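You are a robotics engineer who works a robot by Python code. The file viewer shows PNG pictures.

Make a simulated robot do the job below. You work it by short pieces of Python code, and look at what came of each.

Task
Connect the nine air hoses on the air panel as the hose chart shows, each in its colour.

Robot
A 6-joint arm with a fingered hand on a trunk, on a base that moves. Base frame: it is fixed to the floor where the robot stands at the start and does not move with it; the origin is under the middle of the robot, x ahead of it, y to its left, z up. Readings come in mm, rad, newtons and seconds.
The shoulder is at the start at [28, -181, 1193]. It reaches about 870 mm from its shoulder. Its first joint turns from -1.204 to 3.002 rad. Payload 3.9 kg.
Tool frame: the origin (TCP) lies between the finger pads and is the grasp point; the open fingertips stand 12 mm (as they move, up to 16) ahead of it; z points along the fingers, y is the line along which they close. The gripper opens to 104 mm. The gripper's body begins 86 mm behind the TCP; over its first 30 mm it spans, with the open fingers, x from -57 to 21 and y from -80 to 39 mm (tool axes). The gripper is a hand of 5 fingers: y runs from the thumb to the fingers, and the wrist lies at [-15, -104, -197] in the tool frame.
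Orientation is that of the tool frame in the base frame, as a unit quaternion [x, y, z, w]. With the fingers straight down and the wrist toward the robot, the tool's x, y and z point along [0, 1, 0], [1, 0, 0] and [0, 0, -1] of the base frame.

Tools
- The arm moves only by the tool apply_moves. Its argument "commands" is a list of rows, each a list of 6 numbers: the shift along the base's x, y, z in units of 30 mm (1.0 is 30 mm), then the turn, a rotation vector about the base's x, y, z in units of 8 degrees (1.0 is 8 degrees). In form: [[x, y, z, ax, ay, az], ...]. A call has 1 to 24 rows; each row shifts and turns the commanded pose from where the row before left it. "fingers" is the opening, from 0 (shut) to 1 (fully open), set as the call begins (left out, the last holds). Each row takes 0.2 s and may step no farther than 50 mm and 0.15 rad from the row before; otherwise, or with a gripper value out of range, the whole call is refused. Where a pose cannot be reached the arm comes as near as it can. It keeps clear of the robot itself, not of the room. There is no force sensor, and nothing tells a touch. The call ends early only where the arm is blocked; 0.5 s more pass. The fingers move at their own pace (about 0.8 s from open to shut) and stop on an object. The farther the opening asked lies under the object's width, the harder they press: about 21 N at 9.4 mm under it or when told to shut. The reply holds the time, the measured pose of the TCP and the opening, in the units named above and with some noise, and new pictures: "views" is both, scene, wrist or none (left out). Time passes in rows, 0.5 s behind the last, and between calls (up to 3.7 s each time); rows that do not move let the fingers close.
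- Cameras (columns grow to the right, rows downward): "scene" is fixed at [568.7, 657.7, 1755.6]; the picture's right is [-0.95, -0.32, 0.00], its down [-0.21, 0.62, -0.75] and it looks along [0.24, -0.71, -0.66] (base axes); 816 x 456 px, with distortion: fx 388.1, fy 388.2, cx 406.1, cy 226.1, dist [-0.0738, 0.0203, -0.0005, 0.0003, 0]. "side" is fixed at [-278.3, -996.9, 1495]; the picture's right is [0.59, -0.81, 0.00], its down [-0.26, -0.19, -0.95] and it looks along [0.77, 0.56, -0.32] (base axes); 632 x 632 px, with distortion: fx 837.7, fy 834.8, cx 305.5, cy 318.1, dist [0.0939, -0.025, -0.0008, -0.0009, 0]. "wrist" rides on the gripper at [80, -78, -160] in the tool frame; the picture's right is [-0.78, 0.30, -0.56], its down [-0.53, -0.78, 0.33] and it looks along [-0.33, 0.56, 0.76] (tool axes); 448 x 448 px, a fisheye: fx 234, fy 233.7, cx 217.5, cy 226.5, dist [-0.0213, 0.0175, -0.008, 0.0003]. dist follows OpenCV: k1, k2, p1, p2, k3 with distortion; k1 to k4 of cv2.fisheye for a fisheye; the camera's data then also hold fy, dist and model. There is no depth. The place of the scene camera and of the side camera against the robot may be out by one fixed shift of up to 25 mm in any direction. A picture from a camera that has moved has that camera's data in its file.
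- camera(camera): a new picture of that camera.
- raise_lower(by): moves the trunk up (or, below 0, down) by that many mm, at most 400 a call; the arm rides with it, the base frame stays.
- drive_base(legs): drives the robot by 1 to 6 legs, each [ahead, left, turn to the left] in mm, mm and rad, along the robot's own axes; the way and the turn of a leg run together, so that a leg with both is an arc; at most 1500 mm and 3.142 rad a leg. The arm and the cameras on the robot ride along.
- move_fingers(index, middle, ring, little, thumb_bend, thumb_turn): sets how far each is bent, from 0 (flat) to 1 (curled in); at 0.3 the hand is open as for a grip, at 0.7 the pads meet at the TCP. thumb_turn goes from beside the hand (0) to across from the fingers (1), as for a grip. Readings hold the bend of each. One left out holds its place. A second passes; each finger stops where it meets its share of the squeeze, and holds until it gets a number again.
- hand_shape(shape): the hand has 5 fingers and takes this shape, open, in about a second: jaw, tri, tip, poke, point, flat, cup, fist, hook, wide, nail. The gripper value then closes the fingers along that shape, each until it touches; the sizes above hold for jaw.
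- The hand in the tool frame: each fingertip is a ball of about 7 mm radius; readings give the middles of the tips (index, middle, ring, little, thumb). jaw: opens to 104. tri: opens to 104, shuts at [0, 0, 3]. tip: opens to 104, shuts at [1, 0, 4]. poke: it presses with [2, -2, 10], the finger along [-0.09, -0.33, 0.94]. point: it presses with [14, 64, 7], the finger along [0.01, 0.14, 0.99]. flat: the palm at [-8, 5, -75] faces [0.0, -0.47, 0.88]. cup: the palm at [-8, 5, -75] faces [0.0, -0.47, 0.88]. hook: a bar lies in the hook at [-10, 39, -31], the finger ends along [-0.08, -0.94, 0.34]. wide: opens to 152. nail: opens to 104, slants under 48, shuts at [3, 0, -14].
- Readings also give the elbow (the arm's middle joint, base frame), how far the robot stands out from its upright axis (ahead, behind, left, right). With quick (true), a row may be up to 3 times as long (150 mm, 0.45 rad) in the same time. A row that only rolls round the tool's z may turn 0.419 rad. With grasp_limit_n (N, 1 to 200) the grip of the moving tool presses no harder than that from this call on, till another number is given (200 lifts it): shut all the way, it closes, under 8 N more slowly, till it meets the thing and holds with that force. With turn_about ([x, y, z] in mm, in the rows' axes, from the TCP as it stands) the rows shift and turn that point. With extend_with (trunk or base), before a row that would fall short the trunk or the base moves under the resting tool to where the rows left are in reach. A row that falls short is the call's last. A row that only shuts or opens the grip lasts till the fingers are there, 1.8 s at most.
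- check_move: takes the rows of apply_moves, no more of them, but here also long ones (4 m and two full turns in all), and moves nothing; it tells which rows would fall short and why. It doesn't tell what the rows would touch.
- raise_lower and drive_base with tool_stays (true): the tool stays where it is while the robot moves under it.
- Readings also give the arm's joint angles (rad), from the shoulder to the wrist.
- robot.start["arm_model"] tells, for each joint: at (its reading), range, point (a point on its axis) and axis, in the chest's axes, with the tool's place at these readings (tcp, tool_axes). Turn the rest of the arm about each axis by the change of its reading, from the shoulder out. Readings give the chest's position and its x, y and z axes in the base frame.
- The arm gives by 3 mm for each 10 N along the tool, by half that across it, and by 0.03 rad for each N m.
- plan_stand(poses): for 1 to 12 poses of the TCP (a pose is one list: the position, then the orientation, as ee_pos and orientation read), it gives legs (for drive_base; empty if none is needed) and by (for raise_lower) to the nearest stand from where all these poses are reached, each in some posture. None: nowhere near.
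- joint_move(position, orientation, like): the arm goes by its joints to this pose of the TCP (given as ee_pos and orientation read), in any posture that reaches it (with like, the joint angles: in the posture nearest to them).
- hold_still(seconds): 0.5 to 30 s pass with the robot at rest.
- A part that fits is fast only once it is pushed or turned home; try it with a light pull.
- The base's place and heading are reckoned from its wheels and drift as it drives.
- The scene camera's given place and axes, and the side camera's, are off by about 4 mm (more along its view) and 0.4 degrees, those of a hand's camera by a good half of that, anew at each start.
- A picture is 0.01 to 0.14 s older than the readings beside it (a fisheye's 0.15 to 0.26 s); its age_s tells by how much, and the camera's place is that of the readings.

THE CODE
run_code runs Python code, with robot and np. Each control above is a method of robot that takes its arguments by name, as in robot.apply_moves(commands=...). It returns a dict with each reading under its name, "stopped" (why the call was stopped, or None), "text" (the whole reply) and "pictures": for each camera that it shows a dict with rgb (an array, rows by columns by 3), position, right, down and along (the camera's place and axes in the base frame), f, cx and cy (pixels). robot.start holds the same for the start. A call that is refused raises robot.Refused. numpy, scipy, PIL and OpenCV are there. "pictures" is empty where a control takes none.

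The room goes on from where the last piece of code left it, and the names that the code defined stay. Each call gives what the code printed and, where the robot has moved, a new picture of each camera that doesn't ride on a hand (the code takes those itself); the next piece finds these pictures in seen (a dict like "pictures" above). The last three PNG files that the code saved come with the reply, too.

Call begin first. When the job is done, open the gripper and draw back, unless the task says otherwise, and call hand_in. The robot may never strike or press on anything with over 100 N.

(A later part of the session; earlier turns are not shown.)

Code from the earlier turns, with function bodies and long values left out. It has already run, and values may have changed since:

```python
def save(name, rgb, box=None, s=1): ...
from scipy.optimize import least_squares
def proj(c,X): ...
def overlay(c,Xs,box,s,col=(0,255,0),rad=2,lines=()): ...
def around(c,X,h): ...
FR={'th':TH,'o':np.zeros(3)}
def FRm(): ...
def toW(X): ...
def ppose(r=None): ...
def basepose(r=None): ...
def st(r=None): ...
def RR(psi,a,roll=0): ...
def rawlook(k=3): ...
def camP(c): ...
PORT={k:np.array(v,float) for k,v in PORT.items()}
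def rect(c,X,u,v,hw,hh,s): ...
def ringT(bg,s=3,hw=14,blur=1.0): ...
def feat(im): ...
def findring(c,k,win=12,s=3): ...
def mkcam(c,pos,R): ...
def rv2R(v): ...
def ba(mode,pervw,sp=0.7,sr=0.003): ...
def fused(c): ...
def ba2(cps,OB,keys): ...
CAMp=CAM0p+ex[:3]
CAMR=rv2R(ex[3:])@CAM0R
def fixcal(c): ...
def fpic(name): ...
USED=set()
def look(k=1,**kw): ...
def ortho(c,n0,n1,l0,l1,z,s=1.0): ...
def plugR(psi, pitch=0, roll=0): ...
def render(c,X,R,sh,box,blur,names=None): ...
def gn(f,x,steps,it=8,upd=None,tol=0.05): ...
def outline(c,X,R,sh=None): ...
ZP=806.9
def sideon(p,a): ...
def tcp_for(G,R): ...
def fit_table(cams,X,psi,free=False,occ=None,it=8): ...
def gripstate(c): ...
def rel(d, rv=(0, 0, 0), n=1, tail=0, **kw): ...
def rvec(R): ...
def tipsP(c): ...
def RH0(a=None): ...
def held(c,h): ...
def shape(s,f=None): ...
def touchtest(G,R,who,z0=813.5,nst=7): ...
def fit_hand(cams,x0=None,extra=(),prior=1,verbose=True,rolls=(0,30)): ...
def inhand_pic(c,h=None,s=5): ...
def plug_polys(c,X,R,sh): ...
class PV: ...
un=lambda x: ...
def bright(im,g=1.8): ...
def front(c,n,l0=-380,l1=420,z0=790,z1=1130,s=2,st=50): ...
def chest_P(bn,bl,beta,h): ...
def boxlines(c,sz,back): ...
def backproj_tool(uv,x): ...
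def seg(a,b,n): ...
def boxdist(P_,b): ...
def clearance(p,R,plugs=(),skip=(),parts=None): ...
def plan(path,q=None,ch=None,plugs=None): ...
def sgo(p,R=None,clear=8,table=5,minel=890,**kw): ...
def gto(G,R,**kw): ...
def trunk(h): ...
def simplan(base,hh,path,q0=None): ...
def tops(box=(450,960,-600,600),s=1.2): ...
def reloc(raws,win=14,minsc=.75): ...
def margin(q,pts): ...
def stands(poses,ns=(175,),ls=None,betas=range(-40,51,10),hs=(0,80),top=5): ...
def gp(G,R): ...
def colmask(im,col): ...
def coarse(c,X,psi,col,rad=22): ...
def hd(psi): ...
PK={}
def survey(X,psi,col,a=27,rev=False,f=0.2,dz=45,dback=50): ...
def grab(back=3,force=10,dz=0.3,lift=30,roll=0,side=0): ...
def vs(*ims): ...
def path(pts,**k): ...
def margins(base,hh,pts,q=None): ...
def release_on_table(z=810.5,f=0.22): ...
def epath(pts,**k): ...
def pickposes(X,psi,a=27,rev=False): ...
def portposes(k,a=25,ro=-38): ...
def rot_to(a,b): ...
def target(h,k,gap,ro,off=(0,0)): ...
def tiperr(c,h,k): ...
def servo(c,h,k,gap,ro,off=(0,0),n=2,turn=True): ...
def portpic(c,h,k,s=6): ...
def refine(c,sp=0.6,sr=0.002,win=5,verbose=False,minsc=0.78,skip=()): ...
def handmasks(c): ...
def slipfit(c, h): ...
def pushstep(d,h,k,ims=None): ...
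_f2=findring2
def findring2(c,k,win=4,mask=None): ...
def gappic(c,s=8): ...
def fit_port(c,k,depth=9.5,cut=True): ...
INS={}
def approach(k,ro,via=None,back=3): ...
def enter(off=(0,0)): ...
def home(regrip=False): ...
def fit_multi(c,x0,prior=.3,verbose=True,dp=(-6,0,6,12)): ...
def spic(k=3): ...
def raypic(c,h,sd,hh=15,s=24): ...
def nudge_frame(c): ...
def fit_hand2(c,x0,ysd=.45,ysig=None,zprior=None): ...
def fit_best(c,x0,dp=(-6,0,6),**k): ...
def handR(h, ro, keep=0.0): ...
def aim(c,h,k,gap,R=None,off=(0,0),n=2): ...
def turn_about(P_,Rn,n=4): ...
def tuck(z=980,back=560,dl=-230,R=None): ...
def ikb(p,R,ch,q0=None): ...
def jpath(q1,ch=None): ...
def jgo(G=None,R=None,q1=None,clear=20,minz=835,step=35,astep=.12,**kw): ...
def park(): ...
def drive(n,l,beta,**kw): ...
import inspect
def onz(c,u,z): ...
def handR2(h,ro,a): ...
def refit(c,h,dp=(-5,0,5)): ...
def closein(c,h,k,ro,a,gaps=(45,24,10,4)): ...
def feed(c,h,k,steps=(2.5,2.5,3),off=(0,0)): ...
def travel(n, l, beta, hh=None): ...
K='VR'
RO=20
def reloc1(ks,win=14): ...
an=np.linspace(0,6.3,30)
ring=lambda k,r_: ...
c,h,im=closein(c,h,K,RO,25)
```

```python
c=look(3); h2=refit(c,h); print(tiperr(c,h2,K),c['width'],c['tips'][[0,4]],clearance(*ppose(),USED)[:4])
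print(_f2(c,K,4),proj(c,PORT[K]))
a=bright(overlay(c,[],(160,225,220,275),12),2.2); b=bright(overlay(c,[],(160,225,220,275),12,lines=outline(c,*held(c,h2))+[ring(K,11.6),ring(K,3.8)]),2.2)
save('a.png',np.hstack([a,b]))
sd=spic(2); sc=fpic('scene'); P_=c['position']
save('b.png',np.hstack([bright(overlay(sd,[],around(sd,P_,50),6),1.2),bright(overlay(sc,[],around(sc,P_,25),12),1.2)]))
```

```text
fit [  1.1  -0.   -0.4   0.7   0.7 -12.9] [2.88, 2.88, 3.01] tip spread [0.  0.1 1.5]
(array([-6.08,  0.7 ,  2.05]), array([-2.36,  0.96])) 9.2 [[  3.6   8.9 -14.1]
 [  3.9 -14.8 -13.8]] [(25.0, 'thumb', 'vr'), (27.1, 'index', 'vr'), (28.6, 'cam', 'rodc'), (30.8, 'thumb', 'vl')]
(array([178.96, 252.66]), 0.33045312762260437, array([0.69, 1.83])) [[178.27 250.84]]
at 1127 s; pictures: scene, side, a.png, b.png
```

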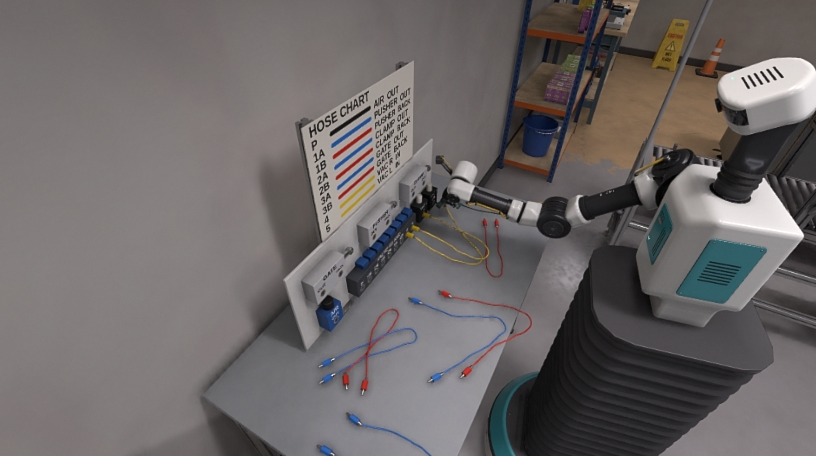

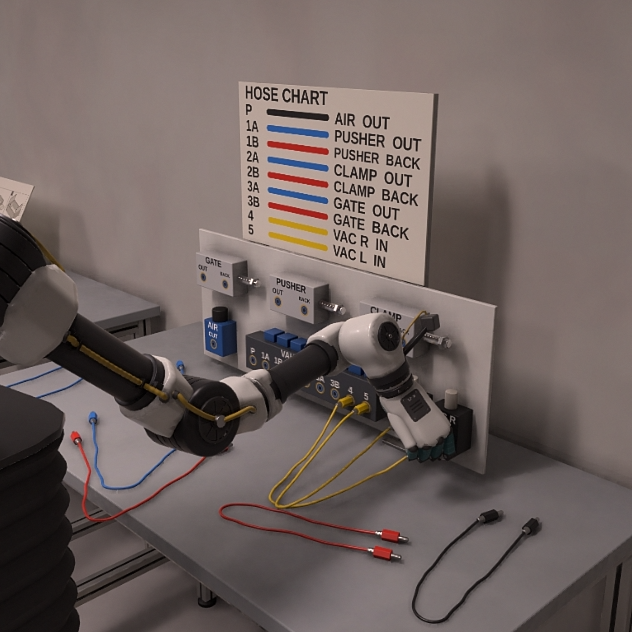

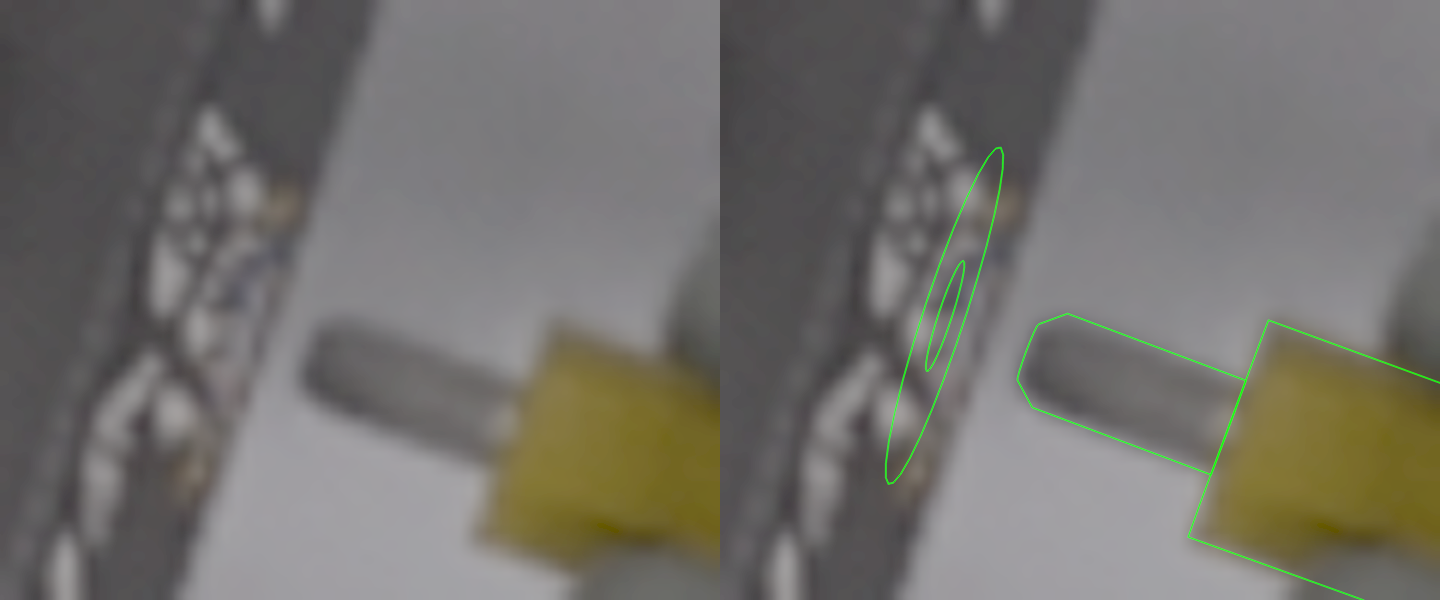

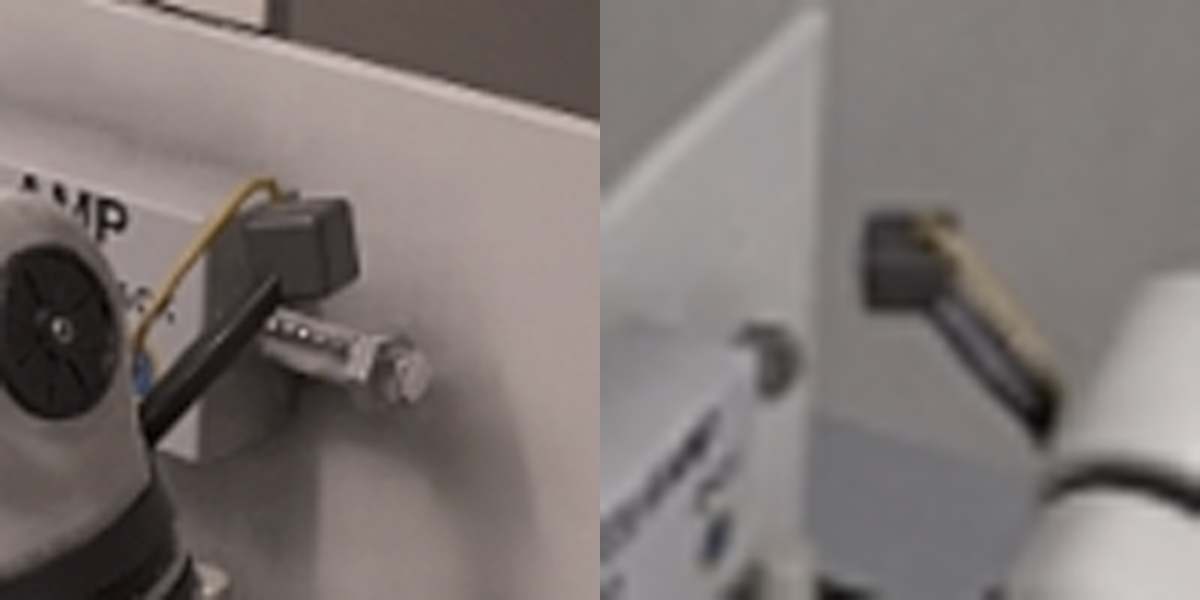

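```python
FR['o']=FR['o']-FRm()@np.array([0.8,-1.6,0]); h=h2
c=look(1); print(tiperr(c,h,K))
aim(c,h,K,3,off=(0,0.3)); c=look(2); h=refit(c,h,(0,)); print(tiperr(c,h,K))
a=bright(overlay(c,[],(160,225,220,275),10,lines=outline(c,*held(c,h))+[ring(K,11.6)]),2.2)
c,hs,im=feed(c,h,K,steps=(2.5,2.5,3)); save('a.png',im); save('b.png',np.hstack([a,bright(overlay(c,[],(160,225,240,275),10),2.2)]))
```

```text
(array([-5.29, -0.89,  2.04]), array([-2.29,  0.94]))
fit [  1.8  -0.   -1.8   1.2  -0.  -12. ] [2.86] tip spread [0.]
(array([-2.15, -1.32, -2.24]), array([-1.51,  0.45]))
cmd [1.3 1.1 1.8] rigid tip [-1.09 -0.88 -0.33] | seen tip [-1.17 -0.75 -0.4 ] ang [-1.53  0.46] slip [-0.1  0.1 -0.1  0.   0.  -0.1] w 9.0 rings 0
cmd [2.5 0.  0. ] rigid tip [ 1.8  -1.35  1.31] | seen tip [ 1.83 -0.73  1.12] ang [-1.5   0.28] slip [ 0.   0.5 -0.3  0.  -0.2 -1.3] w 9.0 rings 0
cmd [2.5 0.  0. ] rigid tip [ 4.16 -0.6   1.3 ] | seen tip [ 4.09 -0.34  0.97] ang [-1.98  0.2 ] slip [-0.1  0.3 -0.3 -0.5 -0.2 -3.3] w 8.8 rings 0
cmd [ 3.  -0.3 -0.5] rigid tip [ 6.57 -0.85 -0.65] | seen tip [ 5.24 -0.85 -1.24] ang [-1.69  0.08] slip [-1.3 -0.2 -0.4 -0.2 -0.4 -2.4] w 8.2 rings 0
in True 5.237840920779831
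at 1134 s; pictures: scene, side, a.png, b.png
```

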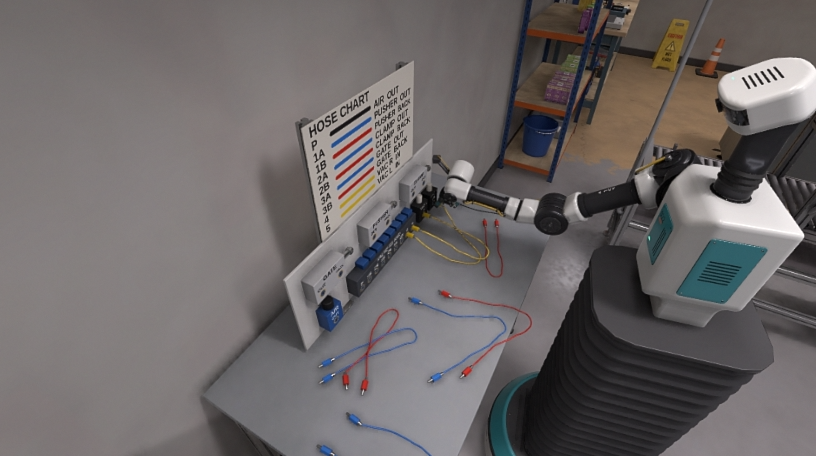

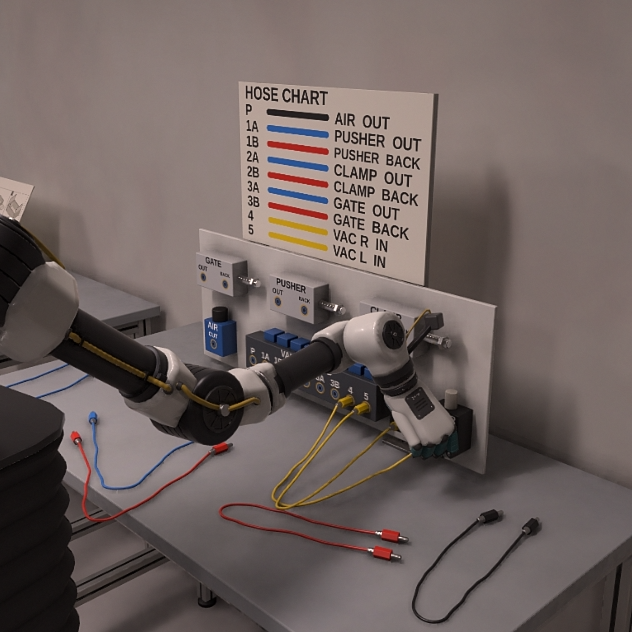

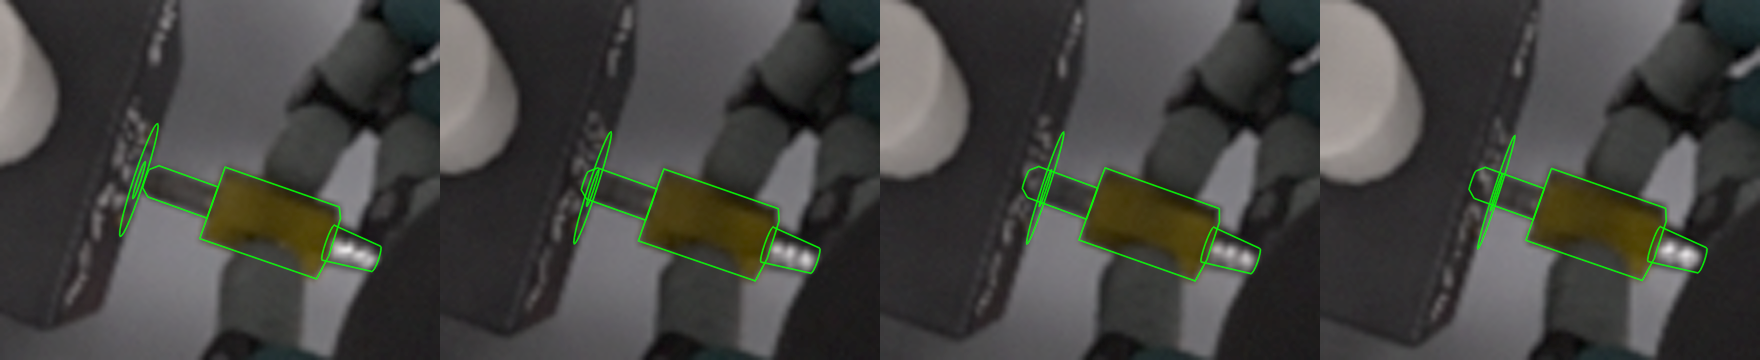

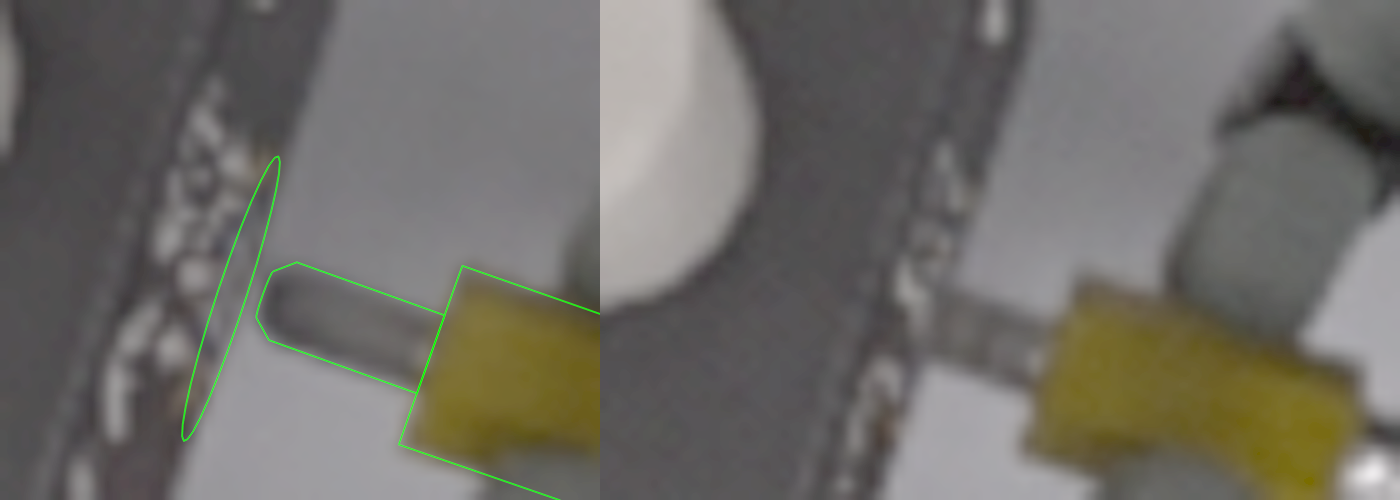

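```python
ims=[]
c,hs=pushstep([2.5,0.3,0.6],h,K,ims)
c,hs=pushstep([2,0,0],h,K,ims)
save('a.png',np.hstack(ims+[gappic(c,6)])); print(fit_port(c,K,7)[:2],clearance(*ppose(),USED)[:3])
```

```text
cmd [2.5 0.3 0.6] rigid tip [ 8.35 -0.99  0.59] | seen tip [ 6.76 -0.79 -1.43] ang [-0.8  -3.73] slip [-1.5 -0.3 -0.  -0.7 -4.2 -0.8] w 8.1 rings 0
cmd [2 0 0] rigid tip [10.26 -1.93  0.87] | seen tip [ 8.63 -1.09  0.36] ang [ 0.71 -0.29] slip [-1.6 -0.3 -0.1  1.8 -1.4 -1.2] w 8.1 rings 0
(array([ 8.6 , -0.81,  0.05,  1.33, -0.28,  4.31]), np.float64(2.1870952224885056)) [(8.2, 'thumb', 'vr'), (10.3, 'index', 'vr'), (18.4, 'thumb', 'vl')]
at 1137 s; pictures: scene, side, a.png
```

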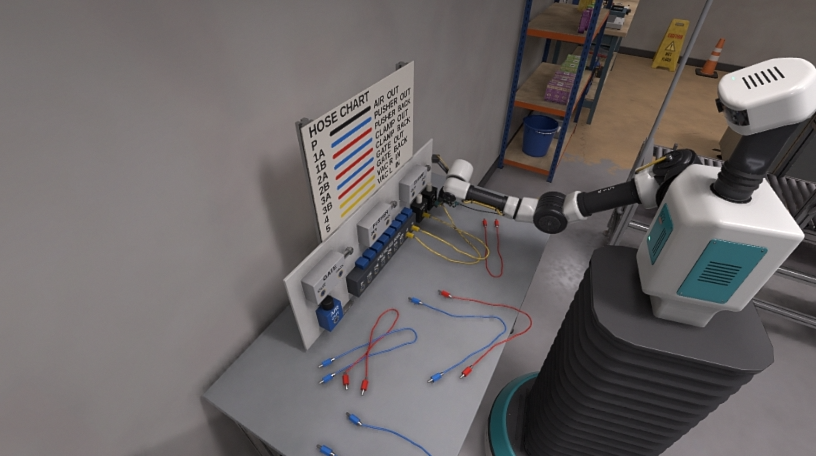

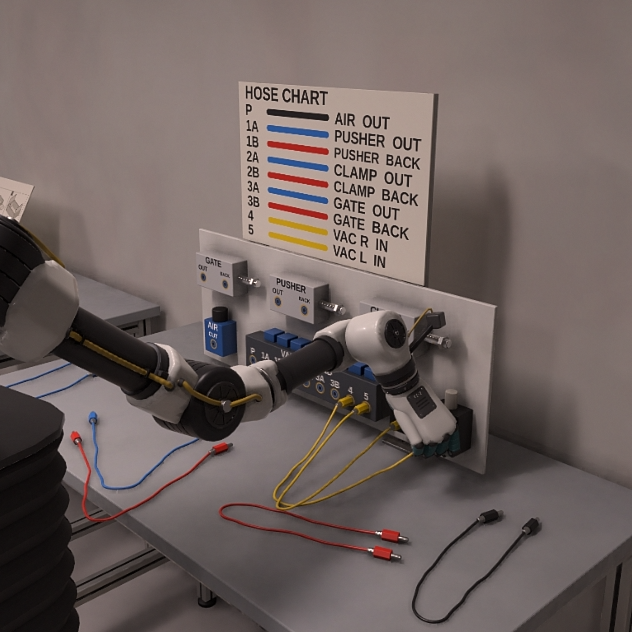

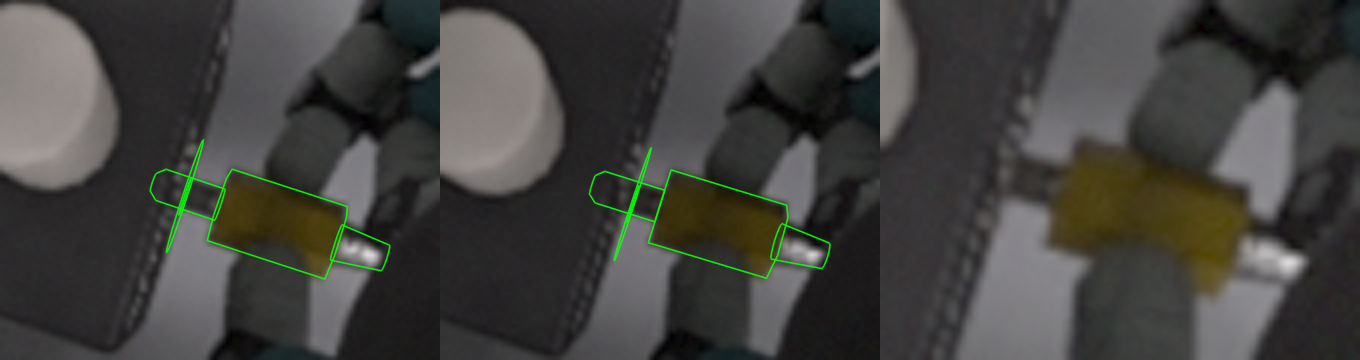

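```python
FR['o']=FR['o']-FRm()@np.array([-1.1,0.8,0])
INS.update(k=K,d=7.5); INS['in']=True
save('a.png',home(regrip=True)); st(); c=look(2); save('w.png',bright(c['rgb'],1.4),s=2)
```

```text
depth 7.2 grip [-3.6  0.   2.3] lag 1.8 w 7.9
 depth 8.2 grip [-3.5 -1.   2. ] lag 3.0 w 7.9
 depth 11.3 grip [-3.2 -0.2  2.3] lag 2.2 w 7.9
 depth 13.1 grip [-3.3 -0.   1.6] lag 4.0 w 7.9
 after light pull 13.5
VR FINAL [13.65 -0.51 -0.06 -1.18  1.47] 4.6 rings 1
tcp [ 821.51 -297.92  925.3 ] w 21.7 q [ 0.61  0.21  1.39 -0.2  -1.69  1.88] elbow [ 442.32 -236.68 1008.3 ] trunk -367.0
at 1158 s; pictures: scene, side, a.png, w.png
```

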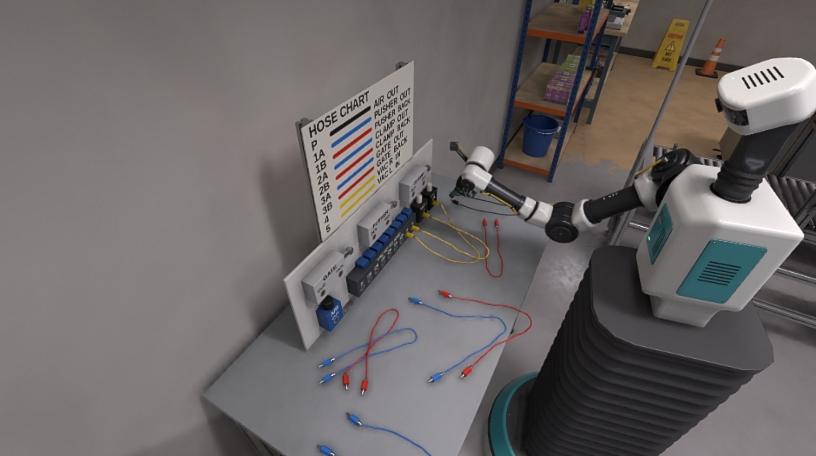

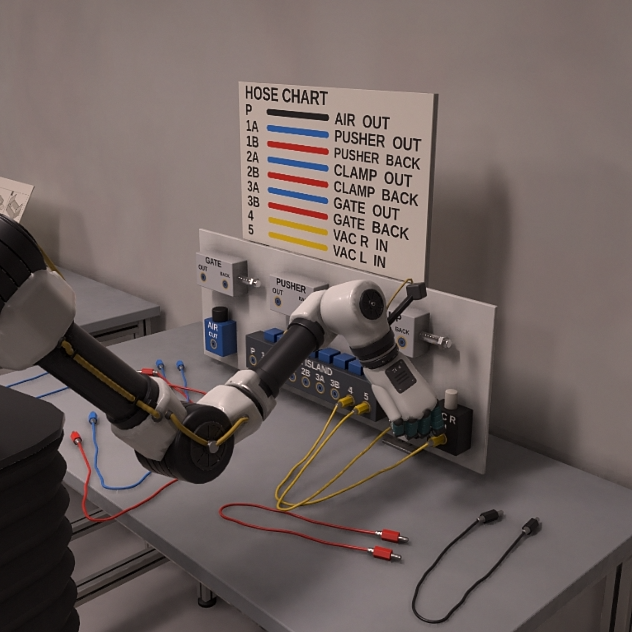

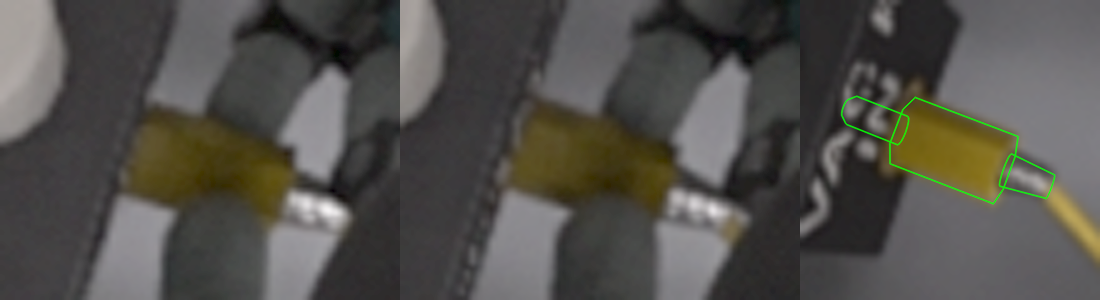

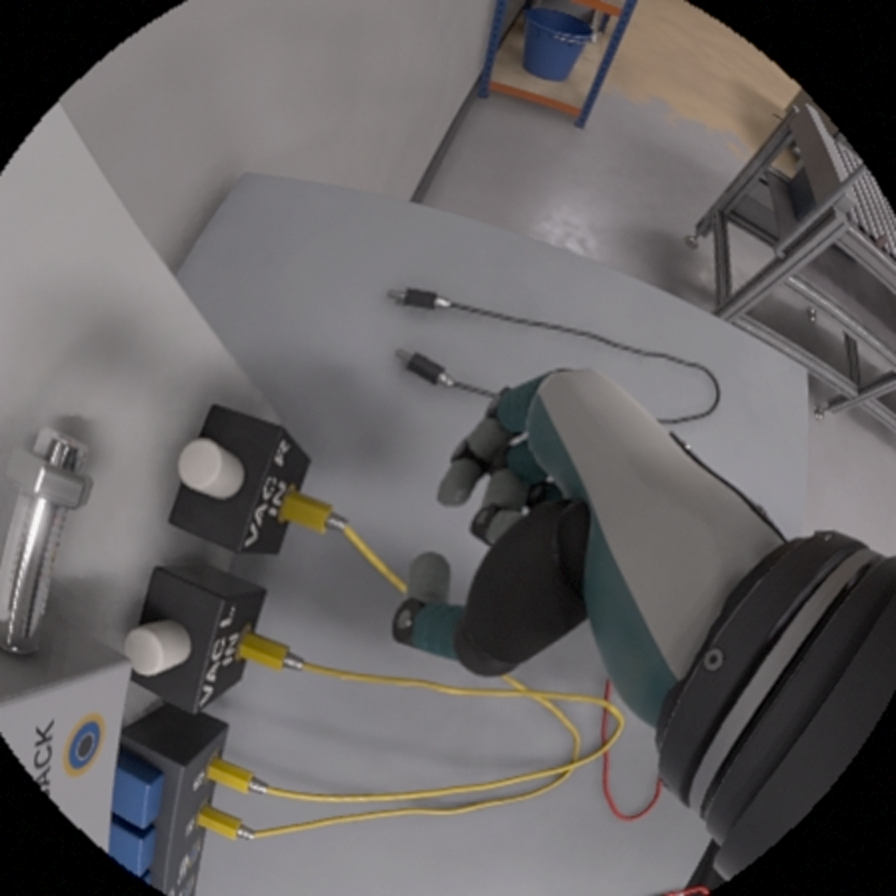

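```python
def both(X,psi,k,ro=-38,a=24,ns=(173,),hs=(25,50,78),top=5,ls=None):
    P_=pickposes(X,psi,a)+portposes(k,26,ro)
    return stands(P_,ns=ns,hs=hs,top=top,betas=range(-10,51,10),ls=ls if ls is not None else PORT[k][1]+np.arange(0,601,50))
for s_ in both([700,23],-5,'3B'): print(s_)
for s_ in both([765,92],0,'3A'): print(s_)
```

```text
(np.float64(0.54), 173, 395, 20, 50, [0.7, 0.4, 0.4, -1.2, -1.1, 2.3])
(np.float64(0.5), 173, 245, 20, 50, [0.7, 0.2, 0.5, -1.3, -1.3, 2.2])
(np.float64(0.34), 173, 345, 30, 78, [0.5, 0.5, 0.6, -1.0, -1.2, 2.3])
(np.float64(0.3), 173, 345, 10, 25, [0.9, 0.2, 0.4, -1.4, -1.1, 2.3])
(np.float64(0.27), 173, 395, 20, 25, [0.6, 0.5, 0.6, -1.1, -1.1, 2.2])
(np.float64(0.8), 173, 333, 20, 50, [0.7, 0.3, 0.6, -1.2, -1.2, 2.2])
(np.float64(0.77), 173, 383, 20, 50, [0.7, 0.4, 0.5, -1.2, -1.2, 2.2])
(np.float64(0.76), 173, 383, 30, 78, [0.5, 0.5, 0.6, -1.0, -1.2, 2.3])
(np.float64(0.72), 173, 483, 20, 25, [0.7, 0.5, 0.5, -1.1, -1.0, 2.2])
(np.float64(0.66), 173, 283, 20, 50, [0.7, 0.2, 0.5, -1.3, -1.3, 2.2])
at 1158 s; pictures: none, as the robot has not moved
```

```python
def pk(X,psi,a=24):
    X=np.array([X[0],X[1],ZP]); R=RR(psi,a); return [(X-hd(psi)*50+[0,0,100],R),(X-hd(psi)*50+[0,0,45],R),(X,R)]
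for b in [(90,320,26),(60,320,26),(90,370,20),(120,370,20),(60,370,20),(90,330,20)]:
    for hh in (40,78): print(b,hh,margins(b,hh,pk([700,23],-5)))
for b in [(173,320,26),(173,370,20),(173,340,22)]:
    print(b,margins(b,40,[([780,-20,900],RR(0,26,-15)),([790,-55,885],RR(0,26,-38)),(PORT['3B']-[12,0,0],RR(0,26,-38))]))
```

```text
(90, 320, 26) 40 ['0.2[0.1, 0.6, 1.9, -0.2, -1.9, 2.2]', '0.9[0.0, 0.5, 1.8, -0.3, -1.8, 2.2]', '1.7[0.2, 0.4, 1.5, -0.3, -1.6, 2.2]']
(90, 320, 26) 78 ['0.7[0.0, 0.5, 1.8, -0.3, -1.8, 2.2]', '1.5[0.0, 0.4, 1.7, -0.3, -1.7, 2.2]', '2.2[0.2, 0.4, 1.3, -0.4, -1.5, 2.2]']
(60, 320, 26) 40 ['0.4[0.2, 0.5, 1.8, -0.2, -1.9, 2.1]', '1.1[0.1, 0.5, 1.7, -0.3, -1.8, 2.2]', '2.0[0.3, 0.4, 1.3, -0.3, -1.5, 2.2]']
(60, 320, 26) 78 ['0.9[0.1, 0.5, 1.7, -0.3, -1.8, 2.1]', '1.7[0.1, 0.4, 1.5, -0.3, -1.6, 2.2]', '2.1[0.3, 0.4, 1.2, -0.4, -1.4, 2.2]']
(90, 370, 20) 40 ['0.7[0.2, 0.5, 1.8, -0.2, -1.8, 2.0]', '1.4[0.1, 0.5, 1.7, -0.3, -1.7, 2.1]', '1.8[0.3, 0.4, 1.4, -0.3, -1.5, 2.1]']
(90, 370, 20) 78 ['1.2[0.1, 0.5, 1.7, -0.3, -1.7, 2.1]', '2.0[0.1, 0.4, 1.6, -0.3, -1.6, 2.1]', '2.1[0.3, 0.4, 1.2, -0.4, -1.4, 2.1]']
(120, 370, 20) 40 ['0.5[0.0, 0.6, 1.9, -0.2, -1.9, 2.1]', '1.2[0.0, 0.5, 1.8, -0.2, -1.7, 2.1]', '1.6[0.2, 0.4, 1.5, -0.3, -1.5, 2.1]']
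(120, 370, 20) 78 ['1.0[0.0, 0.5, 1.8, -0.2, -1.8, 2.1]', '1.8[-0.0, 0.4, 1.7, -0.3, -1.6, 2.2]', '2.1[0.2, 0.4, 1.3, -0.4, -1.4, 2.2]']
(60, 370, 20) 40 ['0.9[0.3, 0.5, 1.7, -0.2, -1.8, 2.0]', '1.6[0.2, 0.5, 1.6, -0.3, -1.7, 2.1]', '2.2[0.4, 0.4, 1.2, -0.4, -1.4, 2.1]']
(60, 370, 20) 78 ['1.5[0.2, 0.5, 1.6, -0.3, -1.7, 2.0]', '2.2[0.2, 0.4, 1.4, -0.3, -1.5, 2.1]', '2.0[0.4, 0.4, 1.0, -0.4, -1.3, 2.1]']
(90, 330, 20) 40 ['0.6[0.2, 0.4, 1.8, -0.4, -1.9, 2.0]', '1.3[0.2, 0.4, 1.7, -0.4, -1.7, 2.0]', '1.6[0.3, 0.3, 1.4, -0.4, -1.5, 2.1]']
(90, 330, 20) 78 ['1.1[0.2, 0.4, 1.7, -0.4, -1.8, 2.0]', '1.8[0.1, 0.3, 1.6, -0.4, -1.6, 2.1]', '1.8[0.3, 0.3, 1.2, -0.5, -1.4, 2.1]']
(173, 320, 26) ['1.4[0.1, 0.6, 1.6, -0.4, -1.7, 2.0]', '1.8[0.1, 0.5, 1.3, -0.9, -1.5, 2.0]', '1.5[0.5, 0.4, 0.8, -1.0, -1.3, 2.2]']
(173, 370, 20) ['2.1[0.2, 0.5, 1.5, -0.5, -1.6, 1.9]', '1.8[0.2, 0.5, 1.2, -0.9, -1.4, 2.0]', '0.9[0.7, 0.4, 0.6, -1.1, -1.1, 2.2]']
(173, 340, 22) ['1.8[0.2, 0.5, 1.6, -0.5, -1.6, 1.9]', '1.8[0.2, 0.5, 1.3, -0.9, -1.4, 2.0]', '1.2[0.6, 0.4, 0.7, -1.1, -1.2, 2.2]']
at 1158 s; pictures: none, as the robot has not moved
```

```python
travel(70,320,25,50)
jgo([680,30,950],RR(45,18)); reloc([rawlook(1)]); print(basepose())
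TILT=24.
im=survey([700,23],-3,'red',a=24); save('a.png',im); st()
```

```text
base [ 76.5 315.3  24.6]
tcp [643.19 217.77 961.1 ] w 21.7 q [ 0.27  0.21  2.11 -0.17 -1.73  0.99] elbow [290.67 138.83 938.9 ] trunk -349.0
reloc [-0.92  3.84] -0.27 [11] maxres 0.09
reloc [-0.02  0.02] -0.01 [11] maxres 0.11
(np.float64(76.8799741133671), np.float64(322.261943750776), np.float64(24.165699419703415))
plug [694.35  24.64 806.9 ] -2.3 score 0.97 rms [4.2] | free [694.36  24.59 807.  ] -2.1 [ 0.51 -4.98] rings 2
tcp [655.25  25.86 838.7 ] w 21.5 q [ 0.12  0.45  1.66 -0.31 -1.7   2.1 ] elbow [274.51  60.35 948.4 ] trunk -349.0
at 1175 s; pictures: scene, side, a.png
```

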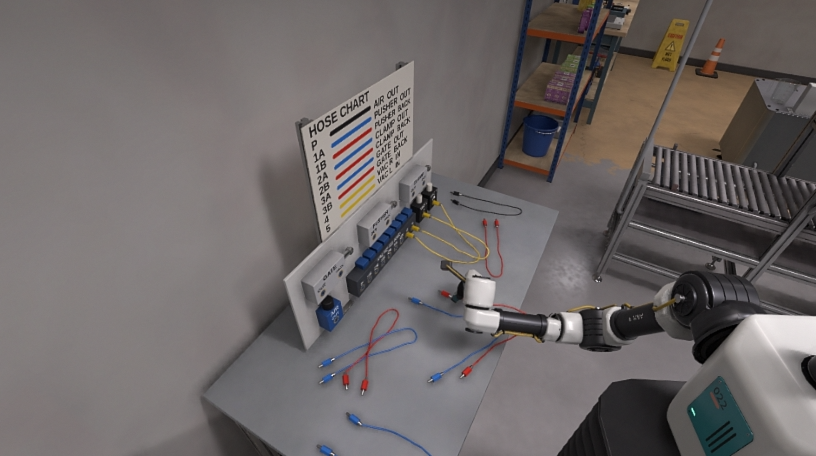

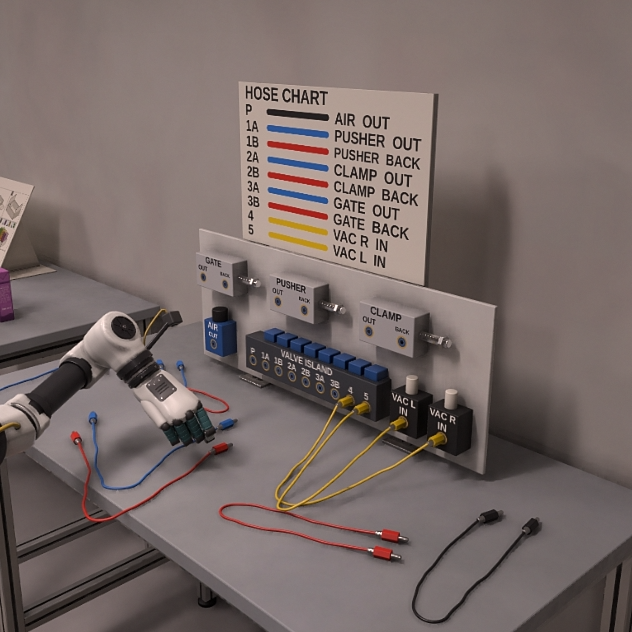

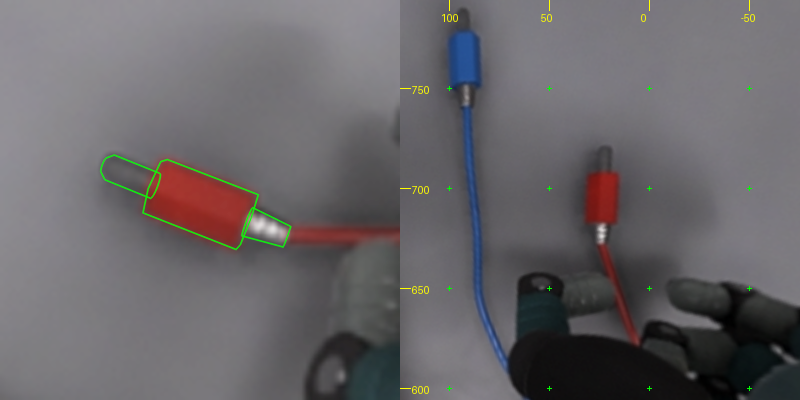

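```python
im=grab(back=3,force=10); save('a.png',im)
c=PK['c2']; h=refit(c,dict(x=[3,0,-1,0,0,0]))
K='3B'; RO=-38
path([([690,-10,885],RR(0,26,-10))])
drive(173,320,25); st()
path([([790,-55,885],RR(0,26,-38))]); reloc([rawlook(1)]); print(basepose())
c=look(2); h=refit(c,h); print(tiperr(c,h,K),[o[0] for o in c['ob']],c['width'])
save('b.png',bright(inhand_pic(c,h),1.3))
```

```text
tips before [[ -1.31 -18.37   1.49]
 [ -3.03  17.52   2.27]] after [ -1.65 -12.26   0.3   -3.05  13.55   2.13] w 11.0
width 11.0
fit [ 2.  -0.  -2.2  0.9  0.8 -6.2] [3.03, 3.04, 3.06] tip spread [0.  0.5 0.1]
base [165.6 325.3  24.6]
tcp [791.46  -7.99 874.1 ] w 11.0 q [ 0.18  0.5   1.55 -0.43 -1.62  2.01] elbow [395.92  50.7  961.4 ] trunk -349.0
reloc [ 0.7  -0.34] -0.15 [5] maxres 0.05
reloc [0.01 0.03] -0.01 [5] maxres 0.04
(np.float64(167.3151831308725), np.float64(326.4541333028528), np.float64(24.40431368482455))
fit [  2.9   0.   -1.8  -2.3   2.1 -12.8] [5.36, 5.46, 5.74] tip spread [0.  1.8 1.4]
(array([-75.58,   1.26,  10.31]), array([0.76, 4.91])) ['CO', '2B', '3A', '3B'] 10.7
at 1190 s; pictures: scene, side, a.png, b.png
```

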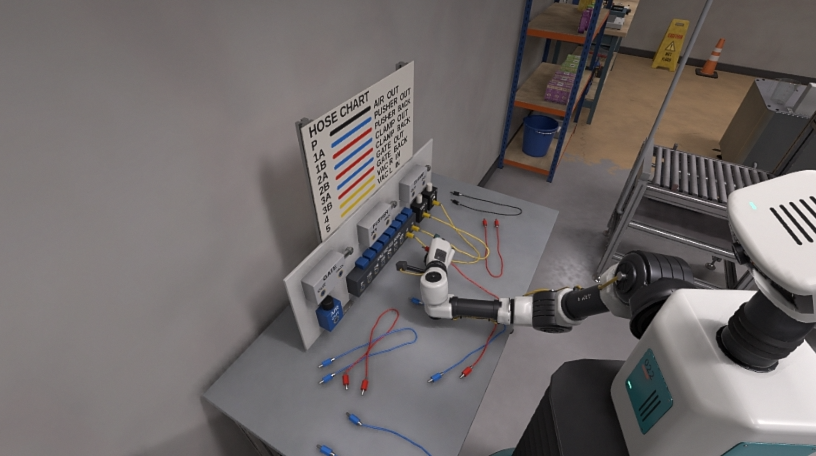

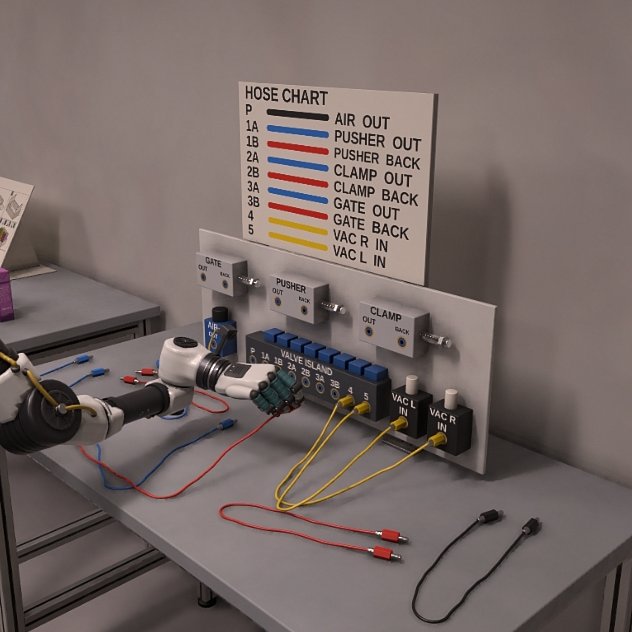

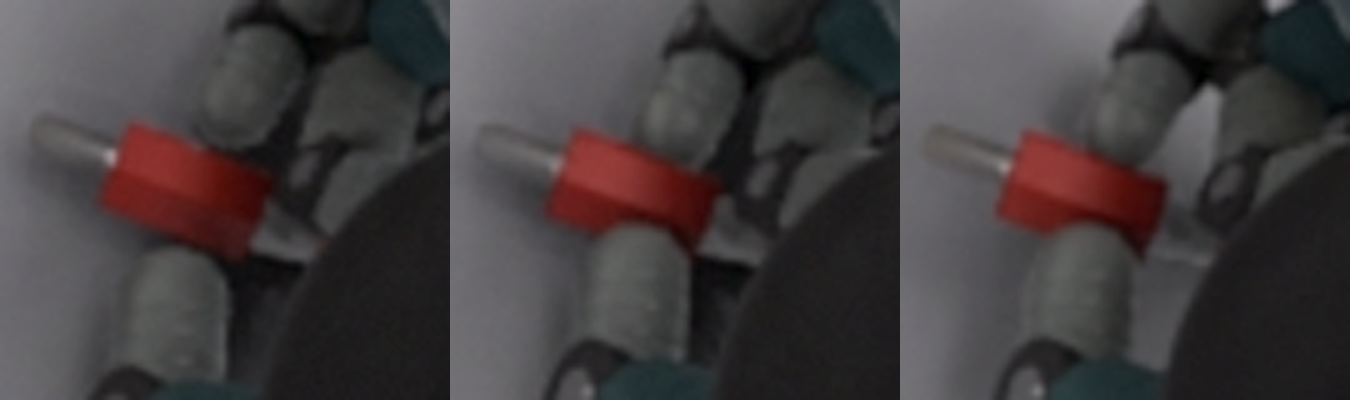

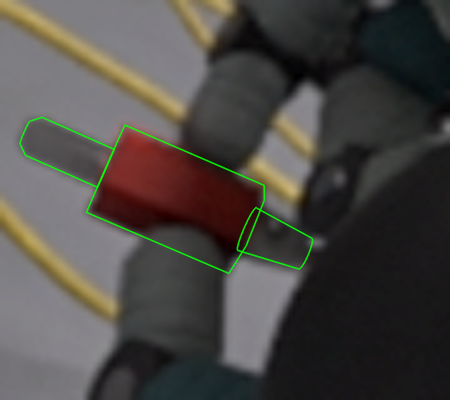

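```python
c,h,im=closein(c,h,K,RO,25); save('a.png',im); st()
e=tiperr(c,h,K)[0]
if np.abs(e[1:]).max()<2 and len(c['ob'])>=2:
    c,hs,im=feed(c,h,K,steps=(2.5,2.5,3,2)); save('b.png',im)
save('t.png',tops((450,960,-200,400),1.0))
```

```text
clear at home [(7.5, 'index', 'valve'), (7.5, 'thumb', 'valve')] plug axis [1.   0.03 0.04]
fit [  3.1   0.   -3.1  -2.4   2.4 -10.8] [5.8, 5.87, 5.96] tip spread [0.  1.6 0.3]
45 err [-46.09  -3.    -0.4 ] [1.73 2.75] rings 6 w 10.8
fit [  2.8   0.1  -2.8  -1.    1.5 -10.1] [6.09, 6.09, 6.1] tip spread [0.  0.1 0. ]
24 err [-24.24   0.79  -0.59] [2.69 1.06] rings 6 w 10.850000000000001
fit [  2.9  -0.   -2.9   0.8   1.6 -10.4] [3.57, 3.59, 3.6] tip spread [0.  0.3 0.2]
10 err [-10.03   0.86  -1.2 ] [4.12 0.08] rings 4 w 10.9
fit [  2.8   0.1  -2.5   1.    0.9 -11.9] [6.57] tip spread [0.]
4 err [-4.53 -0.46  0.28] [ 3.85 -0.64] rings 4 w 10.9
tcp [865.67 -64.45 865.9 ] w 10.9 q [ 0.47  0.43  0.83 -1.03 -1.28  2.1 ] elbow [460.55 106.51 987.1 ] trunk -349.0
cmd [ 3.7  0.4 -0.2] rigid tip [-0.21  0.36  0.04] | seen tip [-0.33  0.67  0.17] ang [ 3.9  -0.76] slip [-0.1  0.1  0.3  0.1 -0.1 -0.2] w 10.9 rings 3
cmd [2.5 0.  0. ] rigid tip [2.11 0.12 0.31] | seen tip [ 2.09 -0.13 -0.17] ang [ 3.76 -1.22] slip [-0.  -0.  -0.3  0.3 -0.6 -0.1] w 11.0 rings 2
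cmd [ 2.5  1.1 -0.2] rigid tip [ 4.16  1.48 -0.4 ] | seen tip [ 3.58 -0.66 -0.53] ang [-0.17 -1.52] slip [-0.7 -0.4  0.  -2.6 -3.2  0.7] w 9.9 rings 2
cmd [ 3.   0.3 -0.1] rigid tip [ 4.81  1.2  -0.66] | seen tip [4.59 0.55 0.09] ang [2.38 1.19] slip [-0.3  0.  -0.  -2.2  0.5  2.2] w 9.9 rings 2
cmd [2.  0.3 0.3] rigid tip [ 7.34  1.47 -0.72] | seen tip [7.25 0.73 0.18] ang [2.12 1.62] slip [-0.1  0.  -0.  -2.6  0.7  1.1] w 9.9 rings 2
in True 7.252282851838686
at 1206 s; pictures: scene, side, a.png, t.png
```

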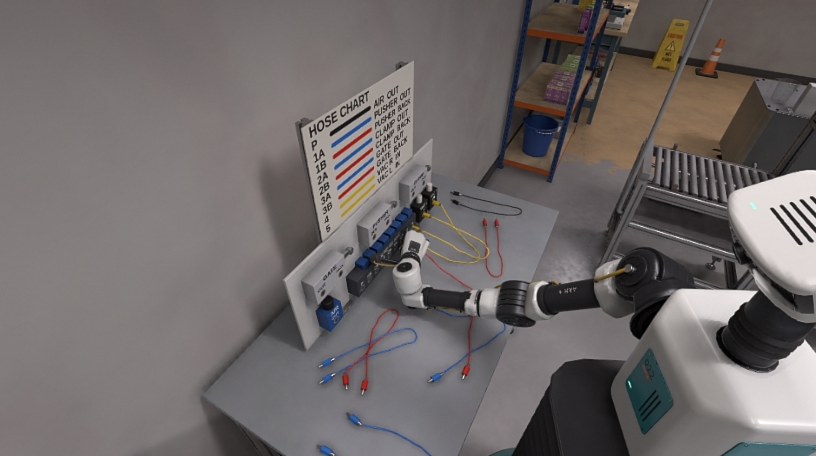

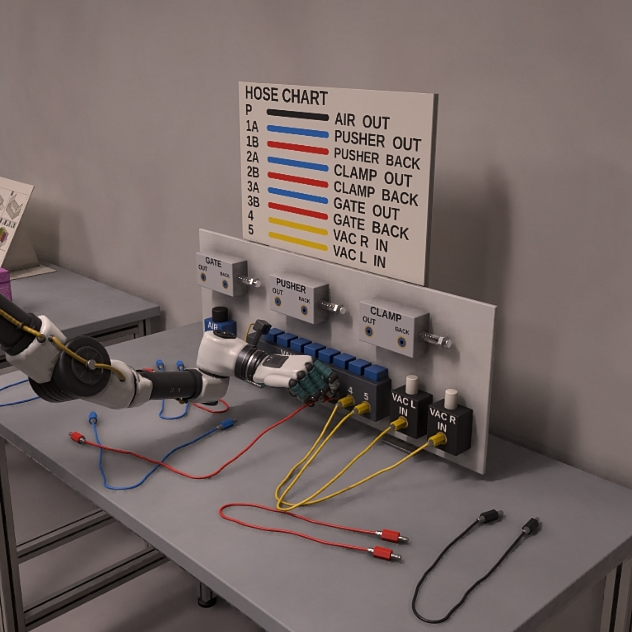

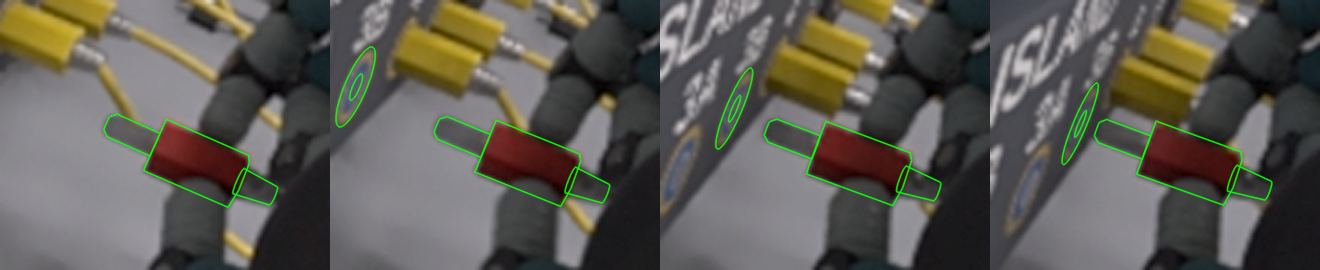

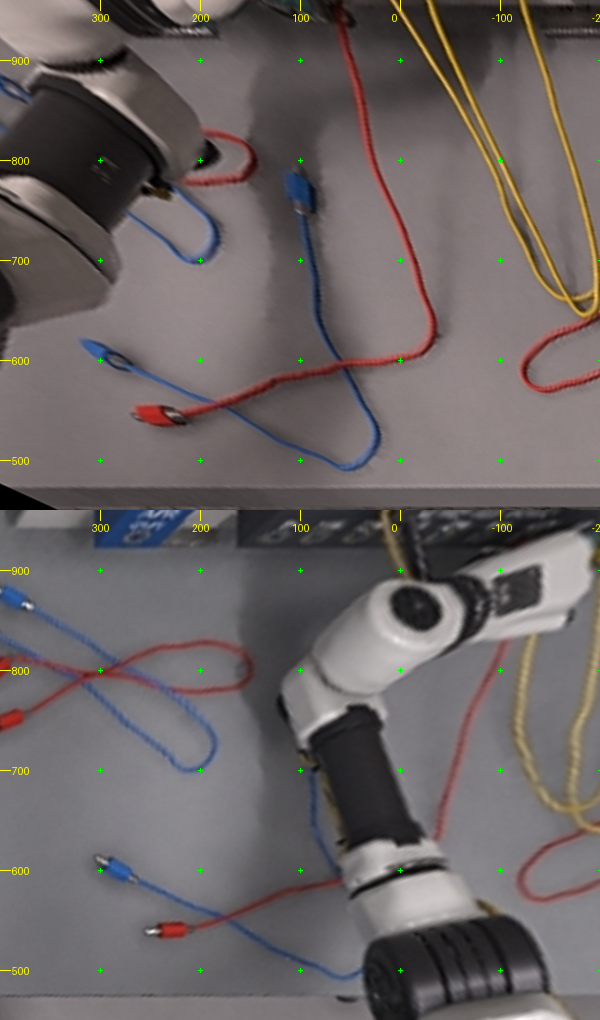

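```python
save('a.png',home(regrip=True)); st()
for b in [(130,360,25),(110,360,25),(100,400,22)]: print(b,margins(b,50,pk([765,92],0)))
```

```text
depth 7.2 grip [-4.7  2.2  3.4] lag 3.8 w 7.5
 depth 7.8 grip [-3.6  2.5  3.2] lag 6.0 w 7.6
 depth 8.9 grip [-3.4  1.7  3.1] lag 5.7 w 8.2
 depth 13.6 grip [-3.   1.5  2.8] lag 4.9 w 8.1
 after light pull 13.5
3B FINAL [13.73 -0.19  0.17  0.42  3.14] 3.2 rings 5
tcp [823.03 -45.67 921.3 ] w 22.8 q [ 0.3   0.46  1.26 -0.93 -1.49  1.89] elbow [422.88  79.22 967.1 ] trunk -349.0
(130, 360, 25) ['0.7[0.2, 0.4, 1.8, -0.3, -1.8, 2.0]', '1.5[0.1, 0.4, 1.7, -0.4, -1.7, 2.1]', '2.0[0.3, 0.3, 1.3, -0.4, -1.5, 2.1]']
(110, 360, 25) ['0.9[0.2, 0.4, 1.7, -0.3, -1.8, 2.0]', '1.6[0.2, 0.4, 1.6, -0.4, -1.7, 2.1]', '2.0[0.4, 0.3, 1.2, -0.4, -1.4, 2.1]']
(100, 400, 22) ['1.3[0.3, 0.5, 1.6, -0.3, -1.7, 1.9]', '2.0[0.2, 0.4, 1.5, -0.3, -1.6, 2.0]', '2.0[0.4, 0.4, 1.1, -0.4, -1.4, 2.0]']
at 1227 s; pictures: scene, side, a.png
```

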